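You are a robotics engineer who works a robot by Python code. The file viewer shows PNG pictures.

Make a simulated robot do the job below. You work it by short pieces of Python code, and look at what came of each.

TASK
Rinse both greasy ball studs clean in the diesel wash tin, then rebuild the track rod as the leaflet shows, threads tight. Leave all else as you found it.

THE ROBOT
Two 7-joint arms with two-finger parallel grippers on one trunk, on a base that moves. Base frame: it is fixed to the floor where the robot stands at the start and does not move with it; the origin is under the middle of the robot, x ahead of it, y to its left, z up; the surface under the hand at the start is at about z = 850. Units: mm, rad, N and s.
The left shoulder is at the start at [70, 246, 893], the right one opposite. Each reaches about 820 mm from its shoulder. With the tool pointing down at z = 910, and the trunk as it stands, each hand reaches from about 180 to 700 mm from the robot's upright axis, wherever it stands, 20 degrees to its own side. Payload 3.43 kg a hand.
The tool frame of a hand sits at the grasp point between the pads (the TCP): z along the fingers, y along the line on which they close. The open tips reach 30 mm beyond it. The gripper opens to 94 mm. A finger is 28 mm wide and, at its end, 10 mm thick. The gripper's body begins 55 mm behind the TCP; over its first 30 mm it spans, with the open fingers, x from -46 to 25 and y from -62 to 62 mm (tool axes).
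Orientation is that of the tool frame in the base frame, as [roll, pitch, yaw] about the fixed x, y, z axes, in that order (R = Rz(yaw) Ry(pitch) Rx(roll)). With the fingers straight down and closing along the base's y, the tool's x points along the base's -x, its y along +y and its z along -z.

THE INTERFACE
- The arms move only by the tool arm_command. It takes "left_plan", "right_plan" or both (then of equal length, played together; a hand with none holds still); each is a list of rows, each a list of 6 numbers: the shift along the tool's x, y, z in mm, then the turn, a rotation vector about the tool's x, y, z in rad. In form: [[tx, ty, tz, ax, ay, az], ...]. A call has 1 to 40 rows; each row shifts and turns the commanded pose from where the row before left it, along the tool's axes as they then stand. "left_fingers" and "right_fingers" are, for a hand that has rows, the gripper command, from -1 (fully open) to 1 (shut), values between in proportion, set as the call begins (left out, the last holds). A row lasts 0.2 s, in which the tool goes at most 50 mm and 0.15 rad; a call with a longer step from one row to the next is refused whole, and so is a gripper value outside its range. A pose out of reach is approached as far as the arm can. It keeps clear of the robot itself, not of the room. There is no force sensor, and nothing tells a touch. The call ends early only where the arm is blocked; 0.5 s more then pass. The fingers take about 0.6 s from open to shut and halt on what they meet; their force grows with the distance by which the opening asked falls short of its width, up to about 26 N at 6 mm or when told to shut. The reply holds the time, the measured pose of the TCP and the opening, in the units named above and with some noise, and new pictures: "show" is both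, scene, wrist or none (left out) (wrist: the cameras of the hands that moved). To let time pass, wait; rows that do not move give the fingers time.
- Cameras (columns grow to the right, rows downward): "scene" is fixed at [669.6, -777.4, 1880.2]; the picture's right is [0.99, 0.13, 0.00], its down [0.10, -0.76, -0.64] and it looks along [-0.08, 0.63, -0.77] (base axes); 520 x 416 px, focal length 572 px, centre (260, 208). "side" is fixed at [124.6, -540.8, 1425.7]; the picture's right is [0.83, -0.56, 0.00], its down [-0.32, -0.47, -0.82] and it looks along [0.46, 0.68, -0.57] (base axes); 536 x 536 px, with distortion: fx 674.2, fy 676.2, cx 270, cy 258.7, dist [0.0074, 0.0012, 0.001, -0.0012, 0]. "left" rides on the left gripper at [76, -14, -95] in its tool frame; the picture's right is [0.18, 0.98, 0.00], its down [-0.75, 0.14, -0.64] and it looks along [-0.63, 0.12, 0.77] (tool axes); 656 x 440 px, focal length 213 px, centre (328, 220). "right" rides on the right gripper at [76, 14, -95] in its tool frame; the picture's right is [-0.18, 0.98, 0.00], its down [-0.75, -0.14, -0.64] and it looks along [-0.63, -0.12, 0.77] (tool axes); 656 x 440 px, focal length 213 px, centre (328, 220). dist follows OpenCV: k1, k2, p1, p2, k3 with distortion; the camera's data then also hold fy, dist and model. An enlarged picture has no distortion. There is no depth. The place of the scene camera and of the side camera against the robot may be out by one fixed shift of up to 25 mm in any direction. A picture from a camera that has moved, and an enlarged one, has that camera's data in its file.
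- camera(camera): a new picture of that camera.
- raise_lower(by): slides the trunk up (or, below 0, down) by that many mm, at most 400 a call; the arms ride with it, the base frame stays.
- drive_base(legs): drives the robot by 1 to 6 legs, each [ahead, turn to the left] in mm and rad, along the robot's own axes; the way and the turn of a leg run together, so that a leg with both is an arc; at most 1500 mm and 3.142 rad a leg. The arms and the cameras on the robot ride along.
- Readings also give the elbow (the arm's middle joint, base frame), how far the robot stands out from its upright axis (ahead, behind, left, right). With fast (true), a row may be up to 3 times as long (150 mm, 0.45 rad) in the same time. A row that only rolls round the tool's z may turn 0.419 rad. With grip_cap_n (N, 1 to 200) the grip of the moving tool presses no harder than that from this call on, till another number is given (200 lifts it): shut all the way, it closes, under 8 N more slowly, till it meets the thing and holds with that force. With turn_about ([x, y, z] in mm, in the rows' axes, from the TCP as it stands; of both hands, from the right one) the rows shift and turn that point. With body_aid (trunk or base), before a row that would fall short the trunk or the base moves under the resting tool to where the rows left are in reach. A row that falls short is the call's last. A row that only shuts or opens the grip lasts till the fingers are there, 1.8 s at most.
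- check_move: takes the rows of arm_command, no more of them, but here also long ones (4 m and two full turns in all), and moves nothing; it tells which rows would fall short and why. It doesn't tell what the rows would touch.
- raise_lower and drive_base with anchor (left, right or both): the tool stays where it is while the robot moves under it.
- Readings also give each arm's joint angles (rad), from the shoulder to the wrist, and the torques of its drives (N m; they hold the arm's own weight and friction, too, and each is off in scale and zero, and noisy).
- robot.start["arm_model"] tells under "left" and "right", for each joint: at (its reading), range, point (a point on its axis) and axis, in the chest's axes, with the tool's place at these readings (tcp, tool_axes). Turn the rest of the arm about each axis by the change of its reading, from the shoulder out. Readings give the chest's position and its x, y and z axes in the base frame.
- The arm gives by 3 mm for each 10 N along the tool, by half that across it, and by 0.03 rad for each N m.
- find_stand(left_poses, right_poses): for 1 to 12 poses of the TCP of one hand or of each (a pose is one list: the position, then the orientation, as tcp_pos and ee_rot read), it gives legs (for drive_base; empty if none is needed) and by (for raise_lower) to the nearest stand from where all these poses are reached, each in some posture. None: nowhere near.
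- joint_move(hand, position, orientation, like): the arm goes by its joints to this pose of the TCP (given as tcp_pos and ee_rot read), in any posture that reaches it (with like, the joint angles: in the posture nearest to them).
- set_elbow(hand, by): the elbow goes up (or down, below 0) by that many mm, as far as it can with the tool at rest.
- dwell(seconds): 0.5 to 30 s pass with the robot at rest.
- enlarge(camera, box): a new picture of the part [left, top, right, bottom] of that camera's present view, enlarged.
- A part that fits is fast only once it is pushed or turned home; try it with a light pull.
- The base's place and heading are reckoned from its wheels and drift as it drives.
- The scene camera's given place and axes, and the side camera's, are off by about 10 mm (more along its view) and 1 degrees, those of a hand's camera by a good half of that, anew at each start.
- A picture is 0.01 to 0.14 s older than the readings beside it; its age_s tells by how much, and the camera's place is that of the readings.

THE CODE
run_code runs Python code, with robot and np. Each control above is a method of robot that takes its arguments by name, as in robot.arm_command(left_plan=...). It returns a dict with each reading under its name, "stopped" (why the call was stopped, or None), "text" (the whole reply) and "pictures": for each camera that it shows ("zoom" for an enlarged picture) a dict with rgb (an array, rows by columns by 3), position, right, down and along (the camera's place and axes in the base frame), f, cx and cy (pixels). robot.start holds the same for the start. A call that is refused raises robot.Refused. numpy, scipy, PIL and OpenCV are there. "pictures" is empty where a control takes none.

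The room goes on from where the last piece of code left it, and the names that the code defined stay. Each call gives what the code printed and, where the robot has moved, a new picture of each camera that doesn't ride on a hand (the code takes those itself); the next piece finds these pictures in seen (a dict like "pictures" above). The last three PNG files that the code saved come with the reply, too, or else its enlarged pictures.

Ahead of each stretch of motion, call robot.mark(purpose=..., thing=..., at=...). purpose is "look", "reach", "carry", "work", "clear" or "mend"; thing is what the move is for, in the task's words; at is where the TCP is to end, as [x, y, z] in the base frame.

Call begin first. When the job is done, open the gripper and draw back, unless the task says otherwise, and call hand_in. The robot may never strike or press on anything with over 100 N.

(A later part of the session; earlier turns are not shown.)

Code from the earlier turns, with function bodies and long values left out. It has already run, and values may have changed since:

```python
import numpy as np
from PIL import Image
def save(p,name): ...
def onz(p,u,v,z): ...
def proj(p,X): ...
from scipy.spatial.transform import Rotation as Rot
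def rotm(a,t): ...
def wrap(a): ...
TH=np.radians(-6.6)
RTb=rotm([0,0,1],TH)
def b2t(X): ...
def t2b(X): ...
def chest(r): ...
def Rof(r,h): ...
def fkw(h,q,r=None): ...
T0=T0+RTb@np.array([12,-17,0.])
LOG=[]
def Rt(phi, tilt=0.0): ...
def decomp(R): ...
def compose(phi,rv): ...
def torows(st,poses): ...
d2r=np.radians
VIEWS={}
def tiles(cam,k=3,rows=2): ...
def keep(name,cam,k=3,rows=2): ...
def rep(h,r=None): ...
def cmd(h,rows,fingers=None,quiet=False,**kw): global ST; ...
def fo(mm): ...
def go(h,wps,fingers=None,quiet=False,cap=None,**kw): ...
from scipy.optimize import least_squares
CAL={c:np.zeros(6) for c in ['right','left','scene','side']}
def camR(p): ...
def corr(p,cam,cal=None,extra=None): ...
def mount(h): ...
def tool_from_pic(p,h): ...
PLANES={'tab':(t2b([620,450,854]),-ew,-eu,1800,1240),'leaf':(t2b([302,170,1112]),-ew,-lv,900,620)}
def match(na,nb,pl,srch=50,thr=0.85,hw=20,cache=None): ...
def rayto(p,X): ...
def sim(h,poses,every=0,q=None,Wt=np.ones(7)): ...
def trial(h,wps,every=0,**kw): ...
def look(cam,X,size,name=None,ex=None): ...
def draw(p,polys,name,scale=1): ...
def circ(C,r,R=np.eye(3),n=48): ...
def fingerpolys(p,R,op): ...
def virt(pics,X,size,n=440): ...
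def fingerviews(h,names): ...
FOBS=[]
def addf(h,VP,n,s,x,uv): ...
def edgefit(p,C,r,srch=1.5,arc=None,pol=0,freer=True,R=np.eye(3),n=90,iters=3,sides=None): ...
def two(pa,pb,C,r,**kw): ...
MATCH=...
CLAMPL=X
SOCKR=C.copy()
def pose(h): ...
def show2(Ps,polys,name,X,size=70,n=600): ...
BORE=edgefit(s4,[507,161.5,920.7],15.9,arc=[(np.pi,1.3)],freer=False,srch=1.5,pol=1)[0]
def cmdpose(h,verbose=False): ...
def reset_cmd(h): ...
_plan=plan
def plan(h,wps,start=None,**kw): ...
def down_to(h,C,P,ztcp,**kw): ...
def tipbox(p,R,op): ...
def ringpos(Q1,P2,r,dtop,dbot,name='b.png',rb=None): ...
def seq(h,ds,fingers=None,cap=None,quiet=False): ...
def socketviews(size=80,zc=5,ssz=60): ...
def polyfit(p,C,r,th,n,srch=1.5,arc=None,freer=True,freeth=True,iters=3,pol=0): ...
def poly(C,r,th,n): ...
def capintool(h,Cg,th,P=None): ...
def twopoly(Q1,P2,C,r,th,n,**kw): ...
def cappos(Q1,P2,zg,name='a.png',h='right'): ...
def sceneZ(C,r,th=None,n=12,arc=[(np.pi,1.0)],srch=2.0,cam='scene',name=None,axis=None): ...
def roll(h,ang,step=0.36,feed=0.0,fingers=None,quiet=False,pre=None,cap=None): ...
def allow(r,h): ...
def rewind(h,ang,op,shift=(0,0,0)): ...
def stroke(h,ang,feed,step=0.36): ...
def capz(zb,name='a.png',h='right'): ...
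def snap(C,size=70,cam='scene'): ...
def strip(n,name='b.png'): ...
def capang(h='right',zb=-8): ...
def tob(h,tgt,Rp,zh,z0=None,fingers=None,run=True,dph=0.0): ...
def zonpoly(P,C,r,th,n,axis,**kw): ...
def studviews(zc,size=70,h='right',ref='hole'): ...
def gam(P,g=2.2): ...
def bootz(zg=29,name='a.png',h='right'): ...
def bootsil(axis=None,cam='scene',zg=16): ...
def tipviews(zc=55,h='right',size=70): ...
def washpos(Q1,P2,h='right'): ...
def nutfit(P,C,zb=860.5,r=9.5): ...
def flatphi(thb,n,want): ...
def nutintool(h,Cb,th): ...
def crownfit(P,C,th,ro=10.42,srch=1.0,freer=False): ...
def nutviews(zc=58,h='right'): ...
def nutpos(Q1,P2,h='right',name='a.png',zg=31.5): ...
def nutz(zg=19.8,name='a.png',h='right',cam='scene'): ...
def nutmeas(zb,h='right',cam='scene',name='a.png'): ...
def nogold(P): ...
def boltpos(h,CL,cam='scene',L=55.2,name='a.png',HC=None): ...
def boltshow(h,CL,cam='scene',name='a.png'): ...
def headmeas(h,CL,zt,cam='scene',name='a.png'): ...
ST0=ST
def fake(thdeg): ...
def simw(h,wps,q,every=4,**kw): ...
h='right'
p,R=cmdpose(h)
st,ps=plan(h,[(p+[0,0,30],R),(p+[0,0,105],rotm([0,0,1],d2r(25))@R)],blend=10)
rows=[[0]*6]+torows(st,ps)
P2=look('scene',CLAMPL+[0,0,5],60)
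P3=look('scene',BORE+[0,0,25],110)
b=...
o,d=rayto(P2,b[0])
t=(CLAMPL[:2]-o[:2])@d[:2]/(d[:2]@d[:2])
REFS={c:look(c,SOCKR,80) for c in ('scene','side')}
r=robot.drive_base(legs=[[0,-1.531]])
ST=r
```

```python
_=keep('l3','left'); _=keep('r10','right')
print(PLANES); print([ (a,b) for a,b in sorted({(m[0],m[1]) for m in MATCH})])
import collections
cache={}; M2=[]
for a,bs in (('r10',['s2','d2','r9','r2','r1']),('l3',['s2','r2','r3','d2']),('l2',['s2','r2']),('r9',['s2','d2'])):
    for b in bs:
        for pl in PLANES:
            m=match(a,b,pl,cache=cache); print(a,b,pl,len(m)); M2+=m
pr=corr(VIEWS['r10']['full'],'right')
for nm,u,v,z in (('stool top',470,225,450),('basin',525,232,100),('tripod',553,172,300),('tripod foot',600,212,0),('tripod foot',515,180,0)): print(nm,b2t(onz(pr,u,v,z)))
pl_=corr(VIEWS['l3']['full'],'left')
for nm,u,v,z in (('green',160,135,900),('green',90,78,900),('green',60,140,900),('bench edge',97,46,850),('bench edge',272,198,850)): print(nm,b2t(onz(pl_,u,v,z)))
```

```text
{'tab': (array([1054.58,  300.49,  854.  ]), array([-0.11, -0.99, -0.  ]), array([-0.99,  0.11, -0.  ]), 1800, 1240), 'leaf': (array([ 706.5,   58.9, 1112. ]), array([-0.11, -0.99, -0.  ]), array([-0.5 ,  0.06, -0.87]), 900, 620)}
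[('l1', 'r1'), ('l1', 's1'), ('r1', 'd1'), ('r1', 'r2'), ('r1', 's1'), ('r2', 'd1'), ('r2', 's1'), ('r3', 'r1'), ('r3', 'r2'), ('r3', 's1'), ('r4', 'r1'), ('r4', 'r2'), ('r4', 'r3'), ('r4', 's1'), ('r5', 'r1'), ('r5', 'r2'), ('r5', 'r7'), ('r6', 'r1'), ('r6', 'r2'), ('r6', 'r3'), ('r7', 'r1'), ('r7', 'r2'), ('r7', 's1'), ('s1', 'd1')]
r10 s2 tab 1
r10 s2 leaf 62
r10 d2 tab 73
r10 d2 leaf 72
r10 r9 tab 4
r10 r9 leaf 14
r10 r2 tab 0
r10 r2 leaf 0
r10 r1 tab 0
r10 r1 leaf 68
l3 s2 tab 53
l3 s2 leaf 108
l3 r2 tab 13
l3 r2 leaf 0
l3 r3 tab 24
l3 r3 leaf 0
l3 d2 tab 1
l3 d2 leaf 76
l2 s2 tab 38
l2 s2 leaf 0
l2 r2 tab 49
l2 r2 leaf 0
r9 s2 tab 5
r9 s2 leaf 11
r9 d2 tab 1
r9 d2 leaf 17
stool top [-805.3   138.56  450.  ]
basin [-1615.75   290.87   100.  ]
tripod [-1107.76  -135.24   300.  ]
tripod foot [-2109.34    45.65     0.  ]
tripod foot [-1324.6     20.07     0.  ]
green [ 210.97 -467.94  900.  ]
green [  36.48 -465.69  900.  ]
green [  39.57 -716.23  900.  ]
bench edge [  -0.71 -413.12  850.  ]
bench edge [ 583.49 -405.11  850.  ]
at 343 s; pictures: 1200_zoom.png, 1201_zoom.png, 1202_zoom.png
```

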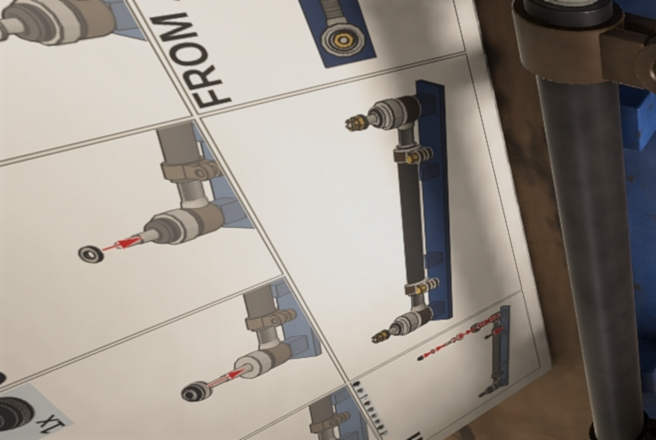

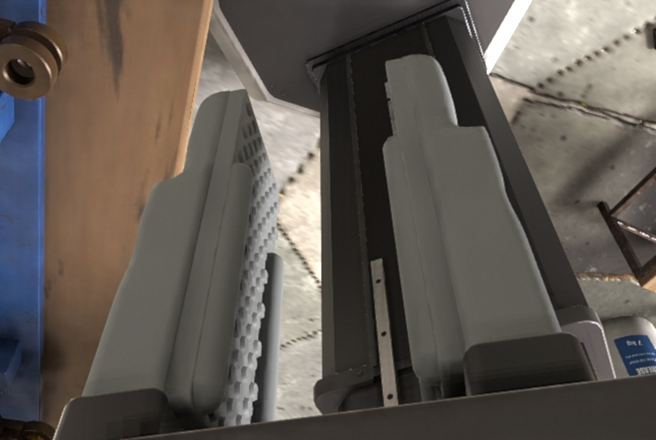

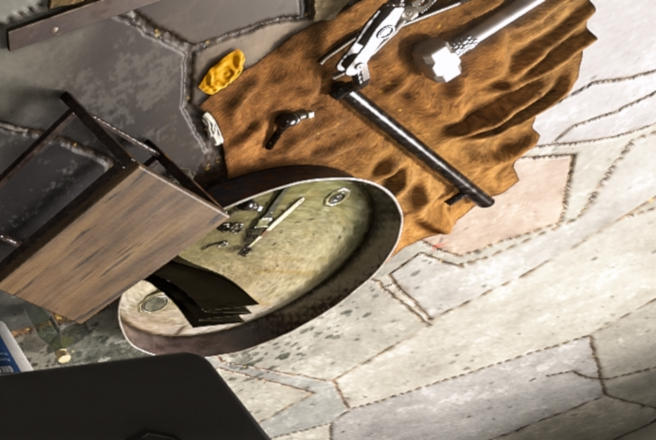

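```python
FC=np.zeros(6); CEN=np.array([205.,-11,1000])   # correction new odometry -> world
def FCmat(f=None):
    f=FC if f is None else f; Rm=Rot.from_rotvec(f[3:]).as_matrix(); return Rm,CEN+f[:3]-Rm@CEN
def solve2(M,sp=0.6,sr=0.0008,fo_=(0,0),extra=None):
    """views flagged 'fc' were stored with that frame correction already applied (zeros: none); old views are frozen"""
    global FC
    names=sorted({m[0] for m in M}|{m[1] for m in M}); hv=[n for n in names if VIEWS[n]['cam']=='left' or n in('r9','r10')]
    ia=np.array([names.index(m[0]) for m in M]); ib=np.array([names.index(m[1]) for m in M])
    A=np.array([np.r_[m[3],1] for m in M]);B=np.array([np.r_[m[4],1] for m in M]);A/=np.linalg.norm(A,axis=1)[:,None];B/=np.linalg.norm(B,axis=1)[:,None]
    base={}
    for n in names:
        p,R=np.array(VIEWS[n]['tiles'][0]['position']),camR(VIEWS[n]['tiles'][0])
        if 'fc' in VIEWS[n]: Rm,t=FCmat(VIEWS[n]['fc']); p=Rm.T@(p-t); R=Rm.T@R
        base[n]=(p,R)
    sc=np.r_[1,1,1,1e-3,1e-3,1e-3]; pl=np.array([m[2] for m in M])
    def poses(x):
        O=[];Rr=[]; Rm,t=FCmat(x[6:12]*sc)
        for n in names:
            v=VIEWS[n]; c=x[:6]*sc if v['cam']=='left' else CAL[v['cam']]; p,R=base[n]; p=p+R@c[:3]; R=R@Rot.from_rotvec(c[3:]).as_matrix()
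            if 'fc' in v: p=Rm@p+t; R=Rm@R
            e=x[12+6*hv.index(n):][:6]*sc if n in hv else v.get('ex',np.zeros(6))
            O.append(p+e[:3]);Rr.append(Rot.from_rotvec(e[3:]).as_matrix()@R)
        return np.array(O),np.array(Rr)
    def geo(x):
        O,Rr=poses(x); a=np.einsum('nij,nj->ni',Rr[ia],A); b=np.einsum('nij,nj->ni',Rr[ib],B); d=O[ib]-O[ia]
        n=np.cross(a,b); nn=np.linalg.norm(n,axis=1); e=(d*n).sum(1)/nn; ta=(np.cross(d,b)*n).sum(1)/nn**2
        return e,O[ia]+a*ta[:,None],nn
    def fres(x):
        out=[]
        for h,d,sx,s,op in FOBS:
            c=x[:6]*sc if h=='left' else CAL[h]; t,Rm=mount(h); o=t+Rm@c[:3]; R=Rm@Rot.from_rotvec(c[3:]).as_matrix()
            v=R.T@(np.array([sx*(14+x[-7]),s*(op/2+x[-6]),30])-o); out+=list((v-d*(v@d))[:2]/0.25)
        return np.array(out)
    def res(x):
        e,X,nn=geo(x); r=[e/0.3]; T=(X-T0)@RTb; pz=x[-5:]
        tb=(pl=='tab'); onb=tb&(T[:,0]>372)&(T[:,0]<567)&(T[:,1]<260)&(T[:,1]>-335)
        dz=np.where(onb,X[:,2]-pz[1]-857,X[:,2]-pz[0]-850)
        nl=np.array([np.cos(pz[3]*1e-3)*0.866,np.sin(pz[3]*1e-3),-0.5+pz[4]*1e-3]);nl/=np.linalg.norm(nl); dl=(T-[226,-50,981])@nl-pz[2]
        r.append(np.where(tb,dz,dl)/0.7*np.minimum(1,nn/0.4)); r=np.concatenate(r); r=np.sign(r)*np.sqrt(np.log1p(r**2/ROB**2))*ROB
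        pr=[fres(x),x[-7:-5]/np.r_[0.5,2],x[:6]/np.r_[4,4,4,10,10,10],x[6:12]/np.r_[15,15,0.3,0.3,0.3,40]]
        for k,n in enumerate(hv): pr.append(x[12+6*k:][:6]/np.r_[sp,sp,sp,sr*1e3,sr*1e3,sr*1e3])
        pr.append(pz/np.r_[10,10,30,30,30]); return np.concatenate([r]+pr)
    x=np.r_[CAL['left']/sc,FC/sc,np.zeros(6*len(hv)+7)]
    for ROB in (30,10,4,1.5):
        s=least_squares(res,x,max_nfev=25); x=s.x
    sd=np.sqrt(np.diag(np.linalg.inv(s.jac.T@s.jac))); e,X,nn=geo(x)
    print('left',x[:6],'+-',sd[:6]); print('frame',x[6:12],'+-',sd[6:12])
    for k,n in enumerate(hv): print('  ',n,x[12+6*k:][:6])
    print('finger',x[-7:-5],'rms',np.sqrt((fres(x)**2).mean())*0.25,'planes',x[-5:]+[850,857,0,0,0],'median err',np.median(np.abs(e)))
    CAL['left']=x[:6]*sc; FC=x[6:12]*sc; return e,X
for n in ('l3','r10'): VIEWS[n]['fc']=np.zeros(6)
print(len(FOBS),[(f[0],f[2],f[3],f[4]) for f in FOBS])
e,X=solve2(MATCH+M2)
VP=fingerviews('left',['l2','l3'])
VPr=None
```

```text
10 [('right', 1, -1, 93.9), ('right', 1, -1, 59.9), ('right', 1, -1, 40.2), ('right', -1, -1, 93.9), ('right', -1, -1, 59.9), ('right', -1, -1, 40.2), ('right', 1, 1, 93.9), ('right', 1, 1, 59.9), ('right', 1, 1, 40.2), ('right', -1, 1, 93.9)]
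left [-1.59  3.58 -0.25 -2.55 18.54 -6.9 ] +- [0.48 0.56 0.49 0.63 0.6  0.57]
frame [  1.27   0.32  -0.02   0.04   0.1  -32.35] +- [0.54 0.52 0.26 0.28 0.28 0.64]
   l1 [-0.39 -0.09 -0.15  0.38  0.46 -0.27]
   l2 [-0.26 -0.27  0.26  0.94 -0.42 -1.51]
   l3 [ 0.39 -0.71 -0.05 -0.06  1.25  1.89]
   r10 [-0.39  0.71 -0.04 -0.19 -0.89 -1.22]
   r9 [-0.27 -1.06 -0.29  0.42 -0.26 -0.94]
finger [-0.33  0.85] rms 0.14357839859766203 planes [850.45 860.12  -5.07 -16.37   0.66] median err 0.0945632049828814
at 343 s; pictures: a.png
```

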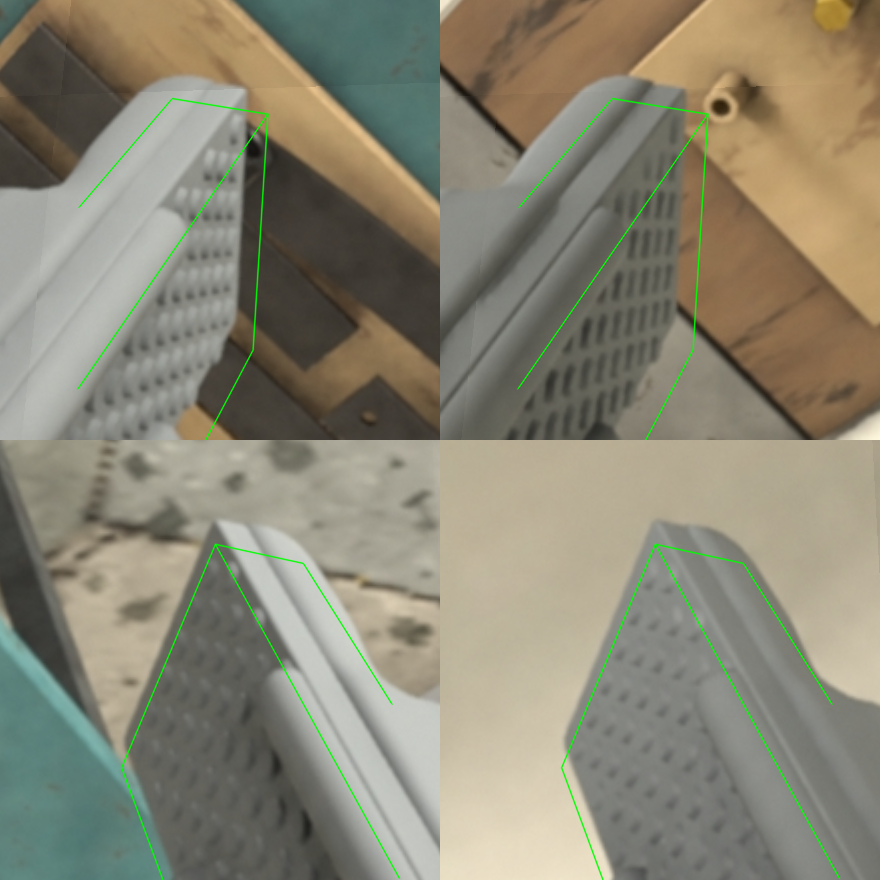

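```python
addf('left',VP,'l2',-1,1,(246,89)); addf('left',VP,'l2',-1,-1,(237,326)); addf('left',VP,'l2',1,1,(215,80)); addf('left',VP,'l2',1,-1,(124,301))
addf('left',VP,'l3',-1,1,(245,88)); addf('left',VP,'l3',-1,-1,(236,326)); addf('left',VP,'l3',1,1,(215,80)); addf('left',VP,'l3',1,-1,(123,301))
e,X=solve2(MATCH+M2)
VP=fingerviews('left',['l2','l3']); im=np.array(Image.open('a.png')); VPr=fingerviews('right',['r1']); Image.fromarray(np.hstack([im,np.array(Image.open('a.png'))])).save('a.png')
```

```text
left [-0.49  6.17  0.73 -1.29 18.03 -6.15] +- [0.14 0.14 0.3  0.59 0.57 0.52]
frame [ -0.13   0.56  -0.18  -0.08  -0.02 -31.56] +- [0.47 0.49 0.25 0.27 0.27 0.63]
   l1 [-0.79 -1.09 -0.27 -0.36  0.89  0.03]
   l2 [-0.7  -0.97  0.25  0.17  0.02 -1.4 ]
   l3 [-0.66 -0.37 -0.76 -0.75  0.79  1.99]
   r10 [ 0.66  0.37  0.03 -0.17 -1.12 -2.04]
   r9 [-0.27 -1.07 -0.28  0.43 -0.27 -0.96]
finger [-0.27  0.87] rms 0.17261808292876965 planes [850.41 860.14  -5.07 -16.4    0.64] median err 0.09387453576017228
at 343 s; pictures: a.png
```

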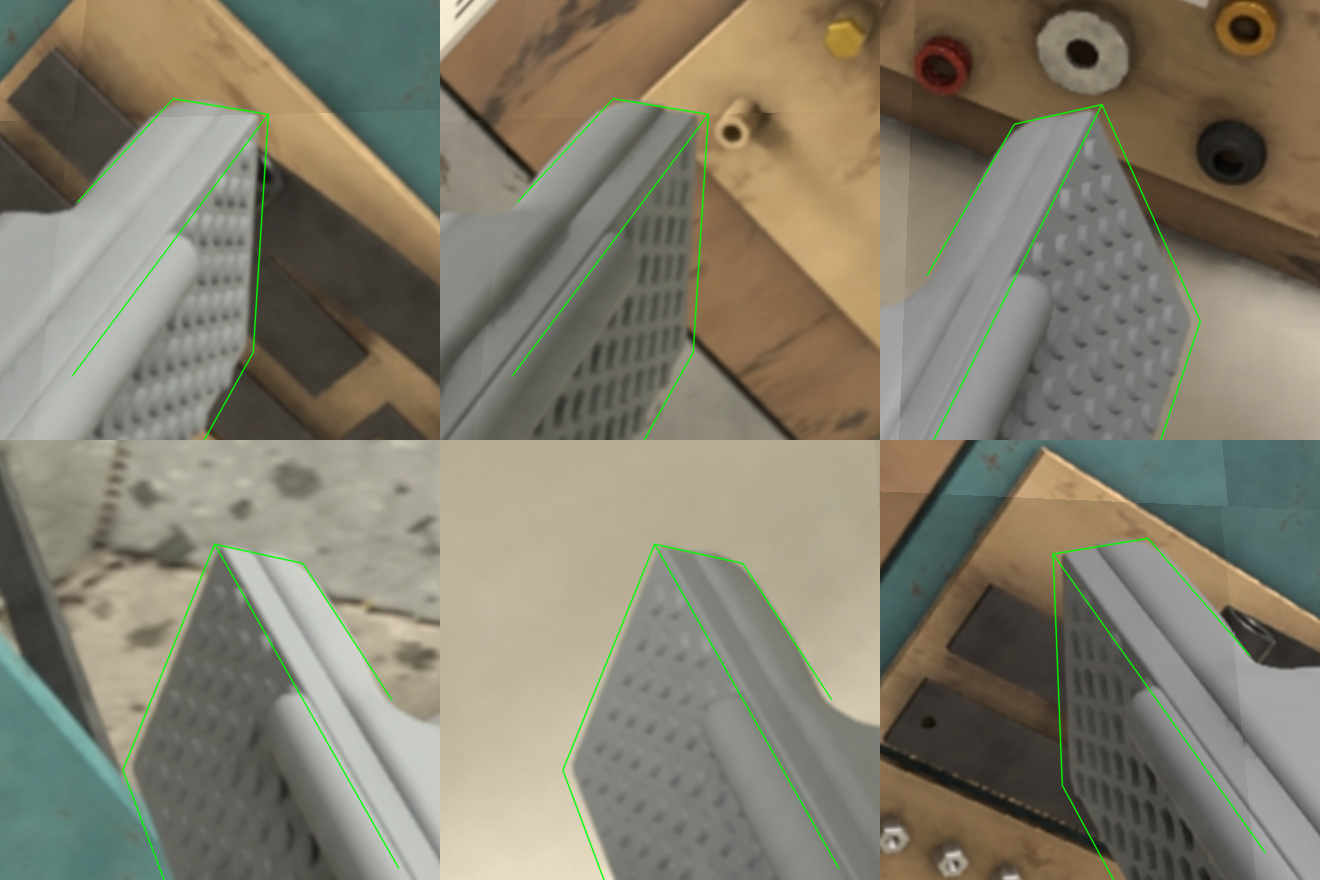

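```python
import copy
def fixpic(p):
    Rm,t=FCmat(); p=dict(p); p['position']=Rm@np.array(p['position'])+t
    for k in ('right','down','along'): p[k]=Rm@np.array(p[k])
    return p
def fixr(r,cam=None):
    if not isinstance(r,dict) or 'fc' in r: return r
    Rm,t=FCmat(); r=dict(r); r['fc']=FC.copy()
    for k in ('left_tcp_pos','right_tcp_pos','left_elbow','right_elbow','chest position'):
        if k in r: r[k]=np.round(Rm@np.array(r[k])+t,2).tolist()
    for k in ('left_ee_rot','right_ee_rot'):
        if k in r: r[k]=Rot.from_matrix(Rm@Rot.from_euler('xyz',r[k]).as_matrix()).as_euler('xyz').tolist()
    if 'chest axes' in r: r['chest axes']=(np.array(r['chest axes'])@Rm.T).tolist()
    if r.get('pictures'): r['pictures']={k:(fixpic(p) if k in('left','right') or (k=='zoom' and cam in('left','right')) else p) for k,p in r['pictures'].items()}
    return r
class RB:
    def __init__(s,o): s.o=o
    def __getattr__(s,n):
        f=getattr(s.o,n)
        if n in ('arm_command','camera','enlarge','dwell','set_elbow','raise_lower','joint_move','drive_base'): return lambda **kw: fixr(f(**kw),kw.get('camera'))
        return f
robot0=robot; robot=RB(robot0); STraw=ST; ST=fixr(ST)
def keep(name,cam,k=3,rows=2):
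    VIEWS[name]=dict(cam=cam,full=robot.camera(camera=cam)['pictures'][cam],tiles=tiles(cam,k,rows),st=ST)
    if cam in('left','right'): VIEWS[name]['fc']=FC.copy()
    return VIEWS[name]
for hh in ('left','right'): reset_cmd(hh); rep(hh); print(pose(hh)[0],tool_from_pic(robot.camera(camera=hh)['pictures'][hh],hh)[0],fkw(hh,ST[hh+'_joint angles'])[0])
P1=look('right',SOCKR,80); print(edgefit(P1,SOCKR,15.9,srch=2.0)[0]-SOCKR); show2([P1],[(circ(SOCKR,15.9),(0,255,255))],'a.png',SOCKR,70)
```

```text
t=343.2 left p=[ 777.18 -136.23 1446.74] tab=[ 394.6  -15.7 1446.7] phi=-50.5 tilt=[ 0.02 -0.  ] open=93.9 q=[ 2.96 -0.06 -0.62  1.22  0.98 -2.28  0.26] psi=-12 clr=(231, 151) chestz=1249.22 tq=[ 9.49 -4.28 -1.45 -7.42 -0.11 -0.13 -0.01] stop=None
[ 776.95 -135.75 1447.71] [ 776.77 -135.27 1448.13] [ 776.9  -135.75 1448.25]
t=343.2 right p=[ 307.92 -264.11 1043.84] tab=[ -56.8 -196.7 1043.8] phi=116.7 tilt=[ 0.21 -0.17] open=27.5 q=[2.44 0.27 0.94 2.41 1.8  0.95 1.64] psi=40 clr=(223, 597) chestz=1249.22 tq=[ 9.92  1.67  4.51 -3.03  0.09  0.08 -0.09] stop=None
[ 308.83 -264.44 1044.18] [ 309.01 -264.8  1043.86] [ 309.55 -264.42 1044.85]
[-0.97  0.02  0.  ]
at 343 s; pictures: a.png
```

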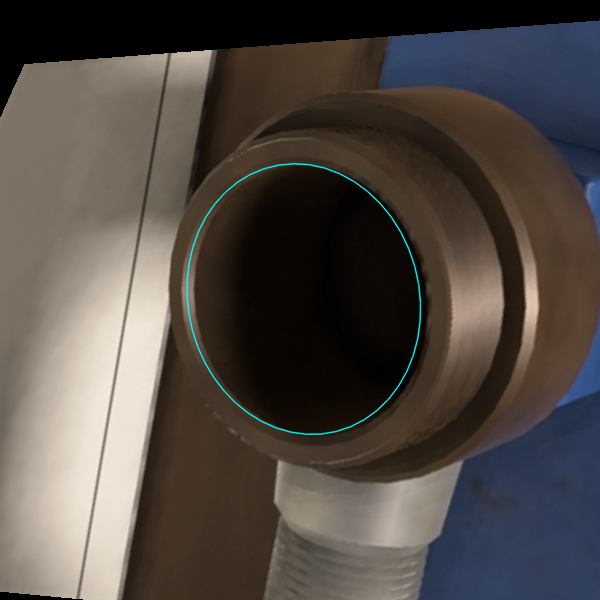

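```python
def getpic(cam): return fixr(robot.camera(camera=cam))['pictures'][cam]
def zoom(cam,box,name=None):
    p=fixr(robot.enlarge(camera=cam,box=box),cam)['pictures']['zoom']
    if name: save(p,name)
    return p
def look(cam,X,size,name=None,ex=None):
    p0=getpic(cam); p=corr(p0,cam); uv=proj(p,X); H,W=p0['rgb'].shape[:2]
    z=(np.array(X)-p['position'])@p['along']; hh=max(size/2*p['f']/z,H/12); hh=min(hh,H/2); hw=hh*W/H
    u=np.clip(uv[0],hw,W-hw);v=np.clip(uv[1],hh,H-hh)
    q=zoom(cam,[int(round(u-hw)),int(round(v-hh)),int(round(u+hw)),int(round(v+hh))],name); c=corr(q,cam); c['raw']=q; return c
def pose(h):
    a,Ra=tool_from_pic(getpic(h),h); b=np.array(ST[h+'_tcp_pos']); c,Rc,_=fkw(h,ST[h+'_joint angles'])
    return (a+b+c)/3,Rot.from_matrix([Ra,Rof(ST,h),Rc]).mean().as_matrix()
def cmd(h,rows,fingers=None,quiet=False,**kw):
    global ST
    a={h+'_plan':rows}
    if fingers is not None: a[h+'_fingers']=float(fingers)
    r=fixr(robot.arm_command(**a,**kw)); ST=r; LOG.append((h,rows,fingers,r))
    if not quiet or r['stopped']: rep(h)
    return r
def keep(name,cam,k=3,rows=2):
    VIEWS[name]=dict(cam=cam,full=getpic(cam),tiles=tiles(cam,k,rows),st=ST)
    if cam in('left','right'): VIEWS[name]['fc']=FC.copy()
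    return VIEWS[name]
print(pose('left')[0],pose('right')[0],ST['left_tcp_pos'])
# parts, from the scene camera and the left camera
PARTS={}
for nm,C,r,zt in (('sp',(929,-114.5),15.3,874),('wh',(786.9,-135.5),15.35,867),('or',(855,46),15.35,870),('boot',(937,52.7),20,866),('w',(818,57.3),12.6,863)):
    C=np.r_[C,zt]; Pa=look('scene',C,60); Pb=look('left',C,60); a=edgefit(Pa,C,r,arc=[(0,1.5)],srch=2,freer=False); b=edgefit(Pb,C,r,arc=[(0,1.5)],srch=3,freer=False); PARTS[nm]=a[0]; print(nm,a[0],round(a[2],2),b[0]-a[0],round(b[2],2))
c,Rc=chest(ST); r2w=lambda x,y,z: np.r_[(c+Rc@[x,y,0])[:2],z]
Rs=Rt(d2r(-20),d2r(7)); SP=PARTS['sp']; hov=SP-Rs[:,2]*45
wl=[(t2b([515,18,1080]),Rs),(hov-Rs[:,2]*50,Rs),(hov,Rs)]
trial('left',wl,2,blend=15)
wr=[(r2w(330,-200,1020),None),(r2w(290,-380,980),None),(r2w(150,-520,950),None)]
print([np.round(b2t(w[0])) for w in wr]); trial('right',wr,2,blend=25)
```

```text
[ 776.95 -135.75 1447.71] [ 308.83 -264.44 1044.18] [777.18, -136.23, 1446.74]
sp [ 929.12 -115.76  874.  ] 0.74 [-3.4   2.09  0.  ] 0.36
wh [ 786.86 -136.28  867.  ] 0.95 [1.2 1.7 0. ] 0.95
or [856.11  45.13 870.  ] 0.74 [1.57 1.8  0.  ] 0.86
boot [938.53  54.18 866.  ] 0.33 [ 0.77 -0.21  0.  ] 0.6
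w [818.74  56.42 863.  ] 0.86 [1.51 1.61 0.  ] 1.0
  sim 0 [ 397.  -14. 1439.] psi -13 [ 2.96 -0.07 -0.63  1.25  0.96 -2.22  0.22] (231, 149) err 0.0
  sim 2 [ 416.   -9. 1381.] psi -15 [ 2.93 -0.1  -0.68  1.42  0.85 -1.94  0.08] (231, 133) err 0.0
  sim 4 [ 442.   -2. 1304.] psi -18 [ 2.85 -0.1  -0.73  1.59  0.78 -1.63 -0.05] (195, 112) err 0.0
  sim 6 [ 467.    5. 1226.] psi -19 [ 2.73 -0.06 -0.75  1.68  0.75 -1.35 -0.13] (161, 92) err 0.0
  sim 8 [ 493.   12. 1148.] psi -21 [ 2.59  0.02 -0.74  1.7   0.77 -1.11 -0.18] (139, 72) err 0.0
  sim 10 [ 516.   19. 1069.] psi -21 [ 2.42  0.12 -0.71  1.66  0.8  -0.91 -0.23] (110, 51) err 0.0
  sim 12 [529.  25. 988.] psi -20 [ 2.24  0.24 -0.63  1.58  0.81 -0.75 -0.33] (120, 38) err 0.0
  sim 14 [537.  24. 928.] psi -20 [ 2.08  0.32 -0.56  1.48  0.83 -0.67 -0.37] (124, 30) err 0.0
  sim 15 [538.  24. 919.] psi -20 [ 2.06  0.33 -0.55  1.46  0.83 -0.66 -0.38] (120, 29) err 0.0
  worst clear [109, 29] limit margin 0.01
  16 rows; every row is in reach
[array([-133., -340., 1020.]), array([-298., -424.,  980.]), array([-495., -405.,  950.])]
  sim 0 [ -60. -205. 1043.] psi 40 [2.45 0.3  0.91 2.42 1.79 0.94 1.62] (226, 602) err 0.0
  sim 2 [ -89. -257. 1034.] psi 41 [2.5  0.45 0.72 2.48 1.72 0.93 1.47] (247, 630) err 0.0
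  sim 4 [-130. -327. 1021.] psi 43 [2.6  0.64 0.42 2.48 1.63 0.93 1.22] (279, 671) err 0.0
  sim 6 [-195. -372. 1005.] psi 28 [ 2.79  0.51 -0.01  2.49  1.87  0.62  0.92] (337, 734) err 5.0
  sim 7 [-231. -390.  996.] psi 20 [ 2.82  0.44 -0.19  2.49  2.03  0.48  0.72] (371, 770) err 4.9
  sim 8 [-267. -408.  988.] psi 19 [ 2.86  0.47 -0.36  2.49  2.    0.43  0.62] (407, 808) err 0.4
  sim 10 [-345. -419.  973.] psi 16 [ 2.94  0.55 -0.7   2.47  1.98  0.35  0.36] (480, 881) err 0.0
  sim 12 [-426. -412.  960.] psi 7 [ 2.94  0.55 -1.    2.43  2.41  0.21 -0.25] (552, 881) err 0.0
  sim 14 [-485. -406.  951.] psi 2 [ 2.94  0.61 -1.18  2.34  2.8   0.19 -0.79] (560, 881) err 2.6
  sim 15 [-495. -405.  950.] psi 1 [ 2.94  0.62 -1.2   2.32  2.8   0.19 -0.8 ] (560, 881) err 4.0
  worst clear [226, 602] limit margin 0.02
  16 rows; every row is in reach
at 343 s; pictures: scene, side, 1228_zoom.png, 1230_zoom.png, 1232_zoom.png
```

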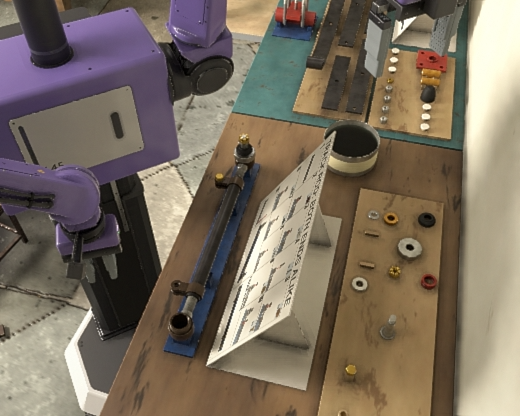

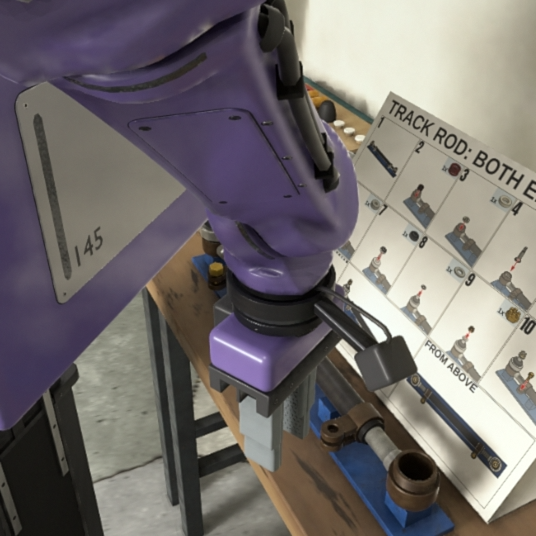

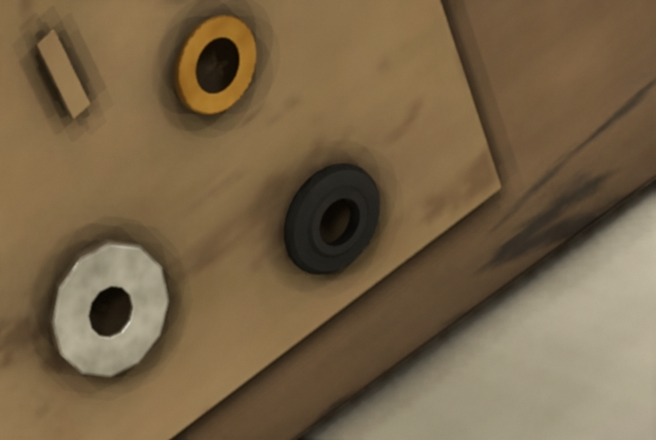

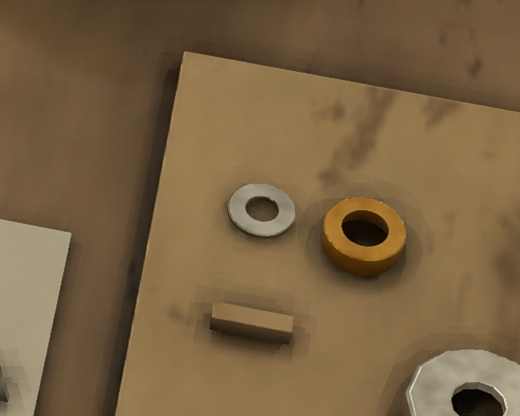

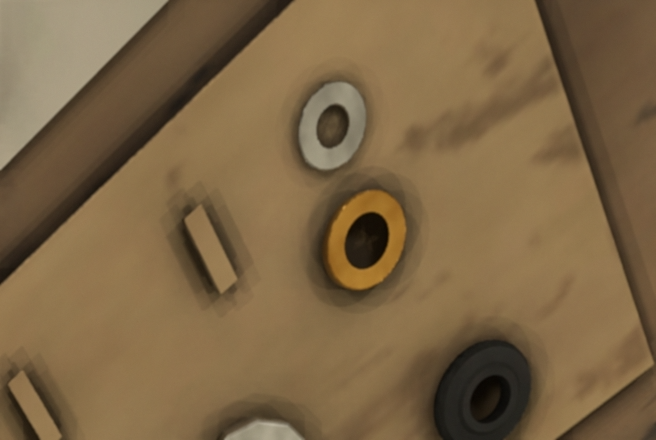

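```python
wr=[(r2w(350,-200,990),None),(r2w(330,-380,900),None),(r2w(220,-490,850),None)]
print([np.round(b2t(w[0])) for w in wr]); trial('right',wr,2,blend=25)
sl,pl_=plan('left',wl,blend=15,vend=10); sr,pr_=plan('right',wr,blend=25,v=38); print(len(pl_),len(pr_))
```

```text
[array([-121., -355.,  990.]), array([-272., -455.,  900.]), array([-427., -440.,  850.])]
  sim 0 [ -59. -205. 1041.] psi 40 [2.44 0.29 0.91 2.42 1.78 0.94 1.62] (225, 601) err 0.0
  sim 2 [ -81. -257. 1024.] psi 41 [2.46 0.41 0.72 2.45 1.7  0.89 1.5 ] (234, 622) err 0.0
  sim 4 [-110. -328.  999.] psi 41 [2.48 0.55 0.46 2.41 1.62 0.85 1.3 ] (252, 652) err 0.0
  sim 6 [-160. -381.  967.] psi 40 [2.51 0.67 0.19 2.38 1.52 0.77 1.15] (296, 701) err 0.0
  sim 8 [-220. -421.  931.] psi 36 [ 2.54  0.77 -0.07  2.32  1.43  0.66  1.02] (356, 762) err 0.0
  sim 10 [-286. -451.  897.] psi 31 [ 2.57  0.86 -0.3   2.24  1.41  0.54  0.88] (424, 827) err 0.0
  sim 12 [-362. -446.  871.] psi 21 [ 2.63  0.91 -0.58  2.21  1.34  0.36  0.84] (488, 881) err 0.0
  sim 14 [-418. -441.  853.] psi 13 [ 2.63  0.94 -0.75  2.15  1.34  0.22  0.8 ] (536, 881) err 0.0
  sim 15 [-427. -440.  850.] psi 12 [ 2.63  0.95 -0.78  2.14  1.34  0.19  0.79] (543, 881) err 0.0
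  worst clear [225, 601] limit margin 0.07
  16 rows; every row is in reach
17 17
at 343 s; pictures: scene, side
```

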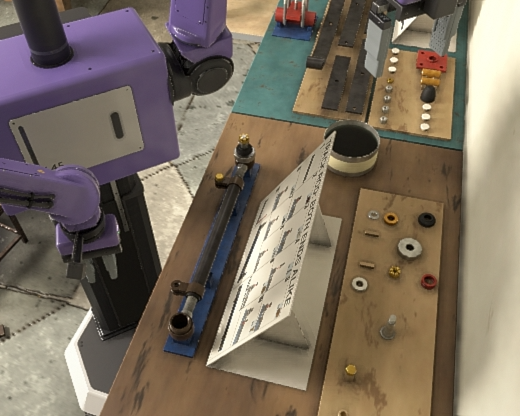

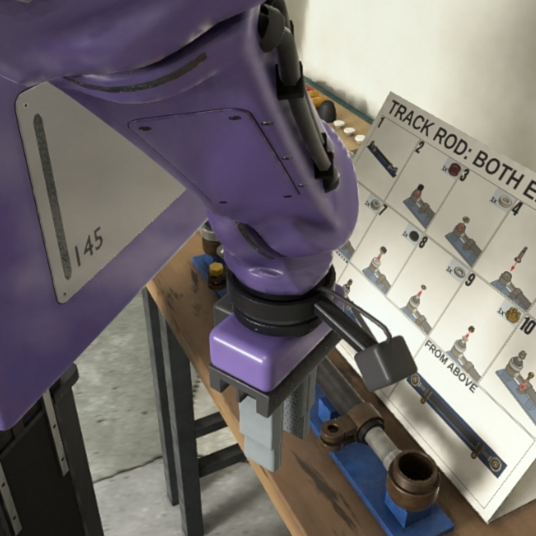

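```python
wr[-1]=(r2w(225,-495,875),None); wr[-2]=(r2w(335,-380,915),None)
sr,pr_=plan('right',wr,blend=25,v=38); rl=torows(sl,pl_); rr=torows(sr,pr_); n=max(len(rl),len(rr)); rl+=[[0]*6]*(n-len(rl)); rr+=[[0]*6]*(n-len(rr))
robot.mark(purpose='reach',thing='spring for the right end',at=[float(SP[0]),float(SP[1]),898])
r=fixr(robot.arm_command(left_plan=rl,right_plan=rr,left_fingers=fo(48))); ST=r; LOG.append(('left',rl,fo(48),r)); LOG.append(('right',rr,None,r)); rep('left'); rep('right')
h='left'; cmdpose(h,True)
_=keep('l4','left'); P1=look(h,SP,80); a=edgefit(P1,SP,15.3,arc=[(0,1.5)],srch=3,freer=False); print(a[0]-SP,a[1:])
p,R=pose(h); draw(P1,[(circ(a[0],15.3),(0,255,255))]+fingerpolys(*tool_from_pic(P1['raw'],h),ST['left_opening']),'a.png'); save(VIEWS['l4']['full'],'b.png')
```

```text
t=347.2 left p=[ 925.32 -112.03  919.34] tab=[539.   25.4 919.3] phi=-20.2 tilt=[-0.09 -6.88] open=47.8 q=[ 2.03  0.3  -0.58  1.46  0.92 -0.69 -0.42] psi=-23 clr=(118, 29) chestz=1248.82 tq=[15.08 -3.99 -3.47 -4.93 -0.06  0.07 -0.01] stop=None
t=347.2 right p=[ -91.65 -469.12  873.15] tab=[-430.2 -446.3  873.2] phi=116.7 tilt=[ 0.09 -0.11] open=27.5 q=[ 2.73  0.89 -0.84  2.17  1.66  0.21  0.46] psi=12 clr=(551, 881) chestz=1248.82 tq=[  5.79 -11.08   1.45  -0.53  -0.04   0.08  -0.04] stop=None
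actual-cmd [-1.01 -0.43 -0.57] [-1.71  1.54  1.62]
[-1.55  0.83  0.  ] (15.3, 0.5952380952380952)
at 347 s; pictures: scene, side, a.png, b.png
```

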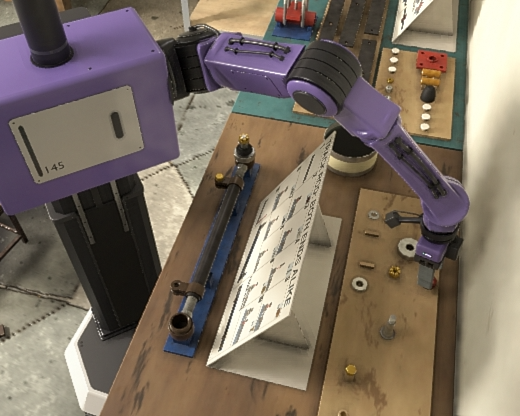

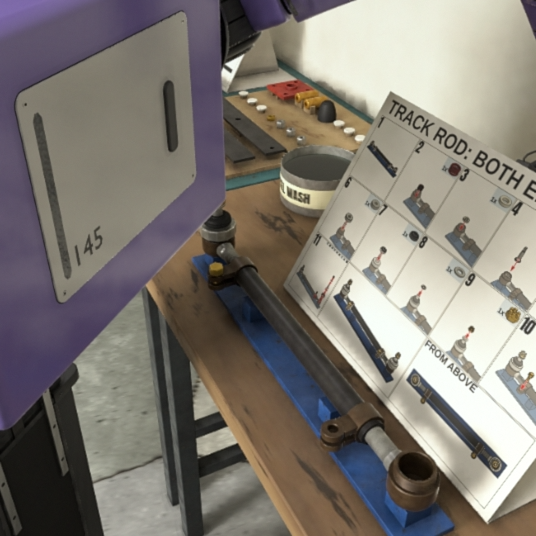

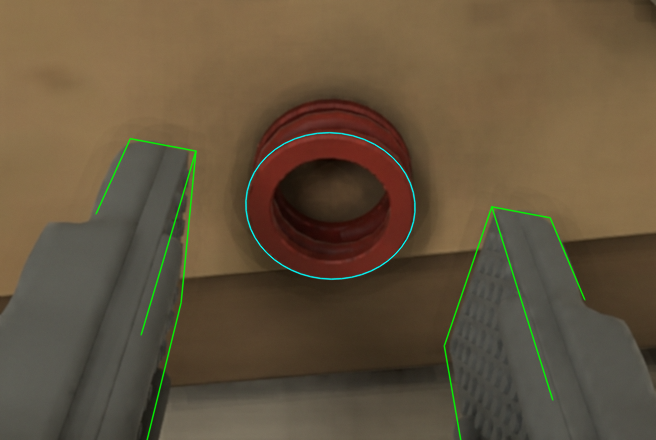

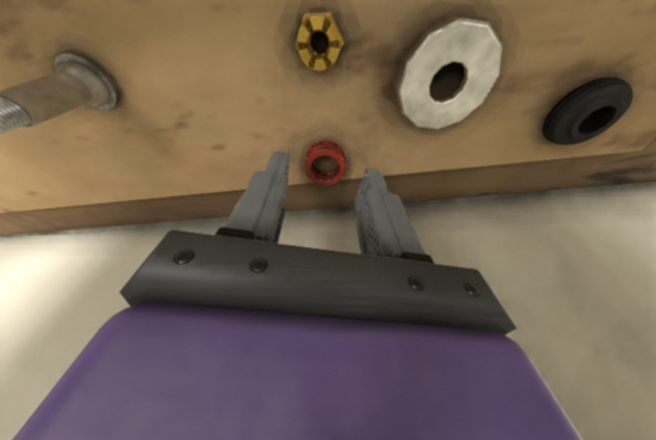

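```python
cache={}
for b in ('s2','r2','r3','r4','r5','r6','r7','l3'):
    m=match('l4',b,'tab',cache=cache); print(b,len(m),end='; '); M2+=m
FCold=FC.copy(); e,X=solve2(MATCH+M2); FCnew=FC.copy(); FC=FCold
Rm0,t0=FCmat(FCold); Rm1,t1=FCmat(FCnew)
for Xp in (SP,SOCKR): print('shift',Rm1@Rm0.T@(Xp-t0)+t1-Xp)
P1=look(h,SP,70); G=gam(P1,1.3); a=edgefit(G,SP,15.3,arc=[(0,1.6)],srch=3); b=edgefit(G,a[0],10.2,arc=[(np.pi,1.5)],srch=1.5); c_=edgefit(G,a[0]-[0,0,13.5],15.3,arc=[(np.pi,1.0)],srch=1.5,freer=False); print(a[0]-SP,a[1:],b[0]-SP,b[1:],c_[0]-SP,c_[1:])
draw(G,[(circ(*a[:2]),(0,255,255)),(circ(*b[:2]),(0,255,255)),(circ(*c_[:2]),(255,0,255))],'a.png'); print(pose(h)[0],tool_from_pic(P1['raw'],h)[0])
```

```text
s2 20; r2 3; r3 3; r4 1; r5 1; r6 0; r7 2; l3 18; left [-0.49  6.23  0.67 -1.08 17.99 -5.94] +- [0.13 0.13 0.28 0.59 0.54 0.49]
frame [  0.18   0.78  -0.08  -0.04  -0.11 -31.78] +- [0.39 0.45 0.24 0.27 0.27 0.56]
   l1 [-0.73 -1.04 -0.27 -0.31  0.78  0.18]
   l2 [-0.64 -0.92  0.26  0.21 -0.09 -1.25]
   l3 [-0.87 -0.46 -1.02 -1.01  0.89  2.39]
   l4 [ 0.43  0.26  0.78  0.49  0.   -0.66]
   r10 [ 0.43  0.2  -0.06 -0.23 -1.01 -1.85]
   r9 [-0.27 -1.07 -0.28  0.43 -0.27 -0.96]
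finger [-0.27  0.89] rms 0.17055599926263224 planes [850.41 860.15  -5.07 -16.41   0.63] median err 0.09530088535253341
shift [0.29 0.06 0.17]
shift [0.25 0.17 0.12]
[-1.28  0.8   0.  ] (np.float64(15.069811616150037), 0.8222222222222222) [-1.17  0.81  0.  ] (np.float64(10.958710217793296), 0.9047619047619048) [ -0.86   0.7  -13.5 ] (15.3, 1.0)
[ 924.31 -112.46  918.77] [ 923.78 -112.52  918.73]
at 347 s; pictures: a.png
```

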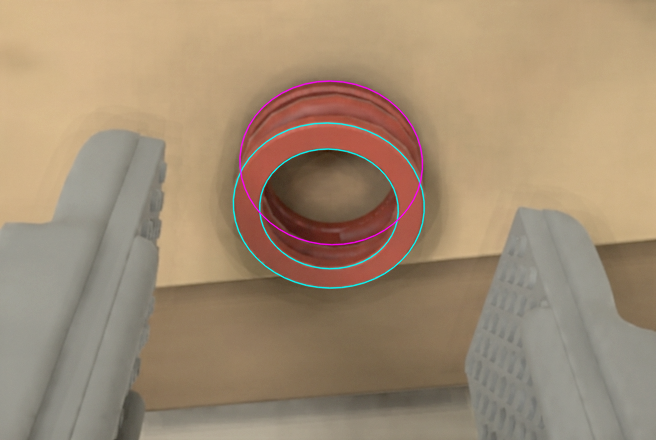

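```python
p,R=pose(h); C=a[0]+[0.2,0,0]; C2=C-R[:,2]*26; C2[2]=C[2]
r=down_to(h,C2,P1,898.5)
P1=look(h,SP,60); pp,Rr=tool_from_pic(P1['raw'],h); b=edgefit(gam(P1,1.3),C,10.96,arc=[(np.pi,1.5)],srch=2,freer=False); print('in tool',(b[0]-pp)@Rr,b[2])
if np.abs((b[0]-pp)@Rr)[:2].max()<2.0:
    r=cmd(h,[[0]*6],1)
    P1=look(h,SP,60); pp,Rr=tool_from_pic(P1['raw'],h); b=edgefit(gam(P1,1.3),C,10.96,arc=[(np.pi,1.5)],srch=2,freer=False); print('in tool',(b[0]-pp)@Rr,b[2])
draw(gam(P1,1.3),[(circ(*b[:2]),(0,255,255))],'a.png')
def tosR(h,tgt,Rk,zh,zc=1075,z0=None,run=False,via=None,every=3,ph=(None,None)):
    """board -> hover over the right end, round the leaflet's right corner"""
    p,R=cmdpose(h); T=b2t(p); f0,rv0=decomp(R); f1,rv1=decomp(Rk); f1=f0+(wrap(f1-f0) if via is None else via)
    Rm=lambda s: compose(f0+(f1-f0)*s,rv0+(rv1-rv0)*s)
    wps=[(np.r_[p[:2],p[2]+(z0 or 55)],None),(t2b([max(420,T[0]-50),min(T[1]-60,-230),zc-15]),Rm(0.2) if ph[0] is None else ph[0]),(t2b([335,-345,zc]),Rm(0.45) if ph[1] is None else ph[1]),(t2b([220,-335,zc]),Rm(0.7)),(np.r_[tgt[:2],zh+45],Rk),(np.r_[tgt[:2],zh],Rk)]
    trial(h,wps,every,blend=15)
    if run: return go(h,wps,blend=15,vend=10)
Rk=Rt(d2r(-60),d2r(7)); tgt=SOCKR-Rk[:,2]*45
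tosR(h,tgt,Rk,SOCKR[2]+50)
```

```text
move [  1.56  -0.96 -20.27]
t=348.3 left p=[ 926.57 -113.67  898.74] tab=[540.4  23.9 898.7] phi=-20.1 tilt=[-0.21 -6.88] open=47.8 q=[ 1.98  0.32 -0.55  1.41  0.92 -0.67 -0.42] psi=-23 clr=(109, 26) chestz=1248.82 tq=[15.25 -3.86 -3.18 -4.62 -0.05  0.03 -0.03] stop=None
in tool [ 0.06 -0.51 24.68] 0.9047619047619048
t=349.1 left p=[ 926.57 -113.87  898.64] tab=[540.5  23.7 898.6] phi=-20.1 tilt=[-0.09 -6.88] open=29.3 q=[ 1.98  0.32 -0.55  1.41  0.92 -0.67 -0.42] psi=-23 clr=(109, 26) chestz=1248.82 tq=[15.03 -3.69 -3.34 -4.99 -0.07  0.04  0.01] stop=None
in tool [ 0.13 -0.22 24.48] 0.8809523809523809
  sim 0 [541.  24. 908.] psi -23 [ 2.    0.31 -0.56  1.43  0.92 -0.68 -0.42] (114, 27) err 0.0
  sim 3 [530. -31. 977.] psi -25 [ 2.13  0.14 -0.6   1.49  0.9  -0.81 -0.26] (124, 37) err 0.0
  sim 6 [ 508. -141. 1023.] psi -28 [ 2.14 -0.05 -0.55  1.36  0.9  -0.98  0.01] (97, 59) err 0.0
  sim 9 [ 469. -246. 1062.] psi -30 [ 2.12 -0.18 -0.5   1.16  0.91 -1.16  0.27] (69, 94) err 0.0
  sim 12 [ 371. -318. 1072.] psi -30 [ 2.2  -0.38 -0.37  1.22  0.9  -1.16  0.36] (18, 188) err 0.0
  sim 15 [ 256. -338. 1075.] psi -15 [ 2.43 -0.38  0.04  1.45  0.55 -0.98  0.48] (31, 297) err 0.0
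  sim 18 [ 159. -278. 1049.] psi -10 [ 2.67 -0.38  0.31  1.88  0.42 -0.68  0.39] (41, 390) err 0.0
  sim 21 [  83. -206. 1003.] psi -7 [ 2.76 -0.38  0.53  2.2   0.28 -0.36  0.39] (83, 464) err 0.0
  sim 23 [  81. -205.  971.] psi -3 [ 2.63 -0.38  0.51  2.18  0.01 -0.26  0.58] (68, 465) err 0.0
  worst clear [18, 27] limit margin 0.02
  24 rows; every row is in reach
at 349 s; pictures: scene, side, a.png
```

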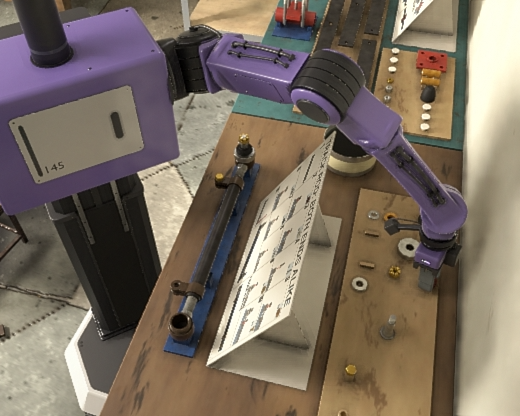

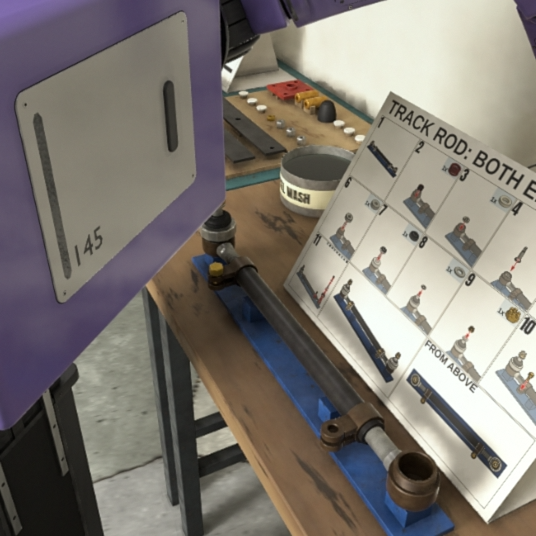

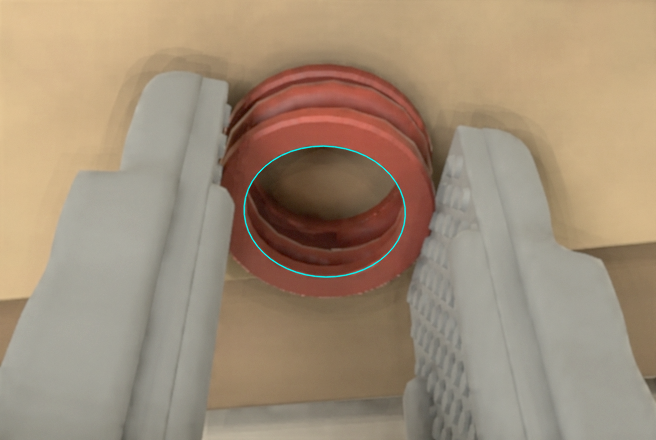

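```python
robot.mark(purpose='carry',thing='spring for the right end',at=[float(SOCKR[0]),float(SOCKR[1]),954])
r=tosR(h,tgt,Rk,SOCKR[2]+50,zc=1092,run=True,every=0); cmdpose(h,True)
p,R=pose(h); Ct=p+R@[0,0,24.5]
Ps=[look(c,SOCKR+[0,0,12],80) for c in (h,'scene','side')]
show2([gam(P,1.2) for P in Ps],[(circ(SOCKR,15.9),(0,255,0)),(circ(Ct,15.1),(0,255,255)),(circ(Ct-[0,0,13.5],15.3),(255,0,255))],'a.png',SOCKR+[0,0,10],75,500)
```

```text
sim 23 [  81. -205.  971.] psi -3 [ 2.63 -0.38  0.51  2.18  0.01 -0.26  0.57] (68, 465) err 0.0
  worst clear [34, 27] limit margin 0.02
  24 rows; every row is in reach
t=356.1 left p=[ 441.86 -290.16  967.64] tab=[  79.2 -207.2  967.6] phi=-59.9 tilt=[ 0.09 -7.11] open=29.1 q=[ 2.48 -0.16  0.58  2.17 -0.85 -0.4   1.39] psi=14 clr=(68, 412) chestz=1248.52 tq=[11.53  3.79  1.72 -3.22 -0.21 -0.02  0.05] stop=None
actual-cmd [-1.57 -1.25 -1.55] [-1.03 -2.46  1.84]
at 356 s; pictures: scene, side, a.png
```

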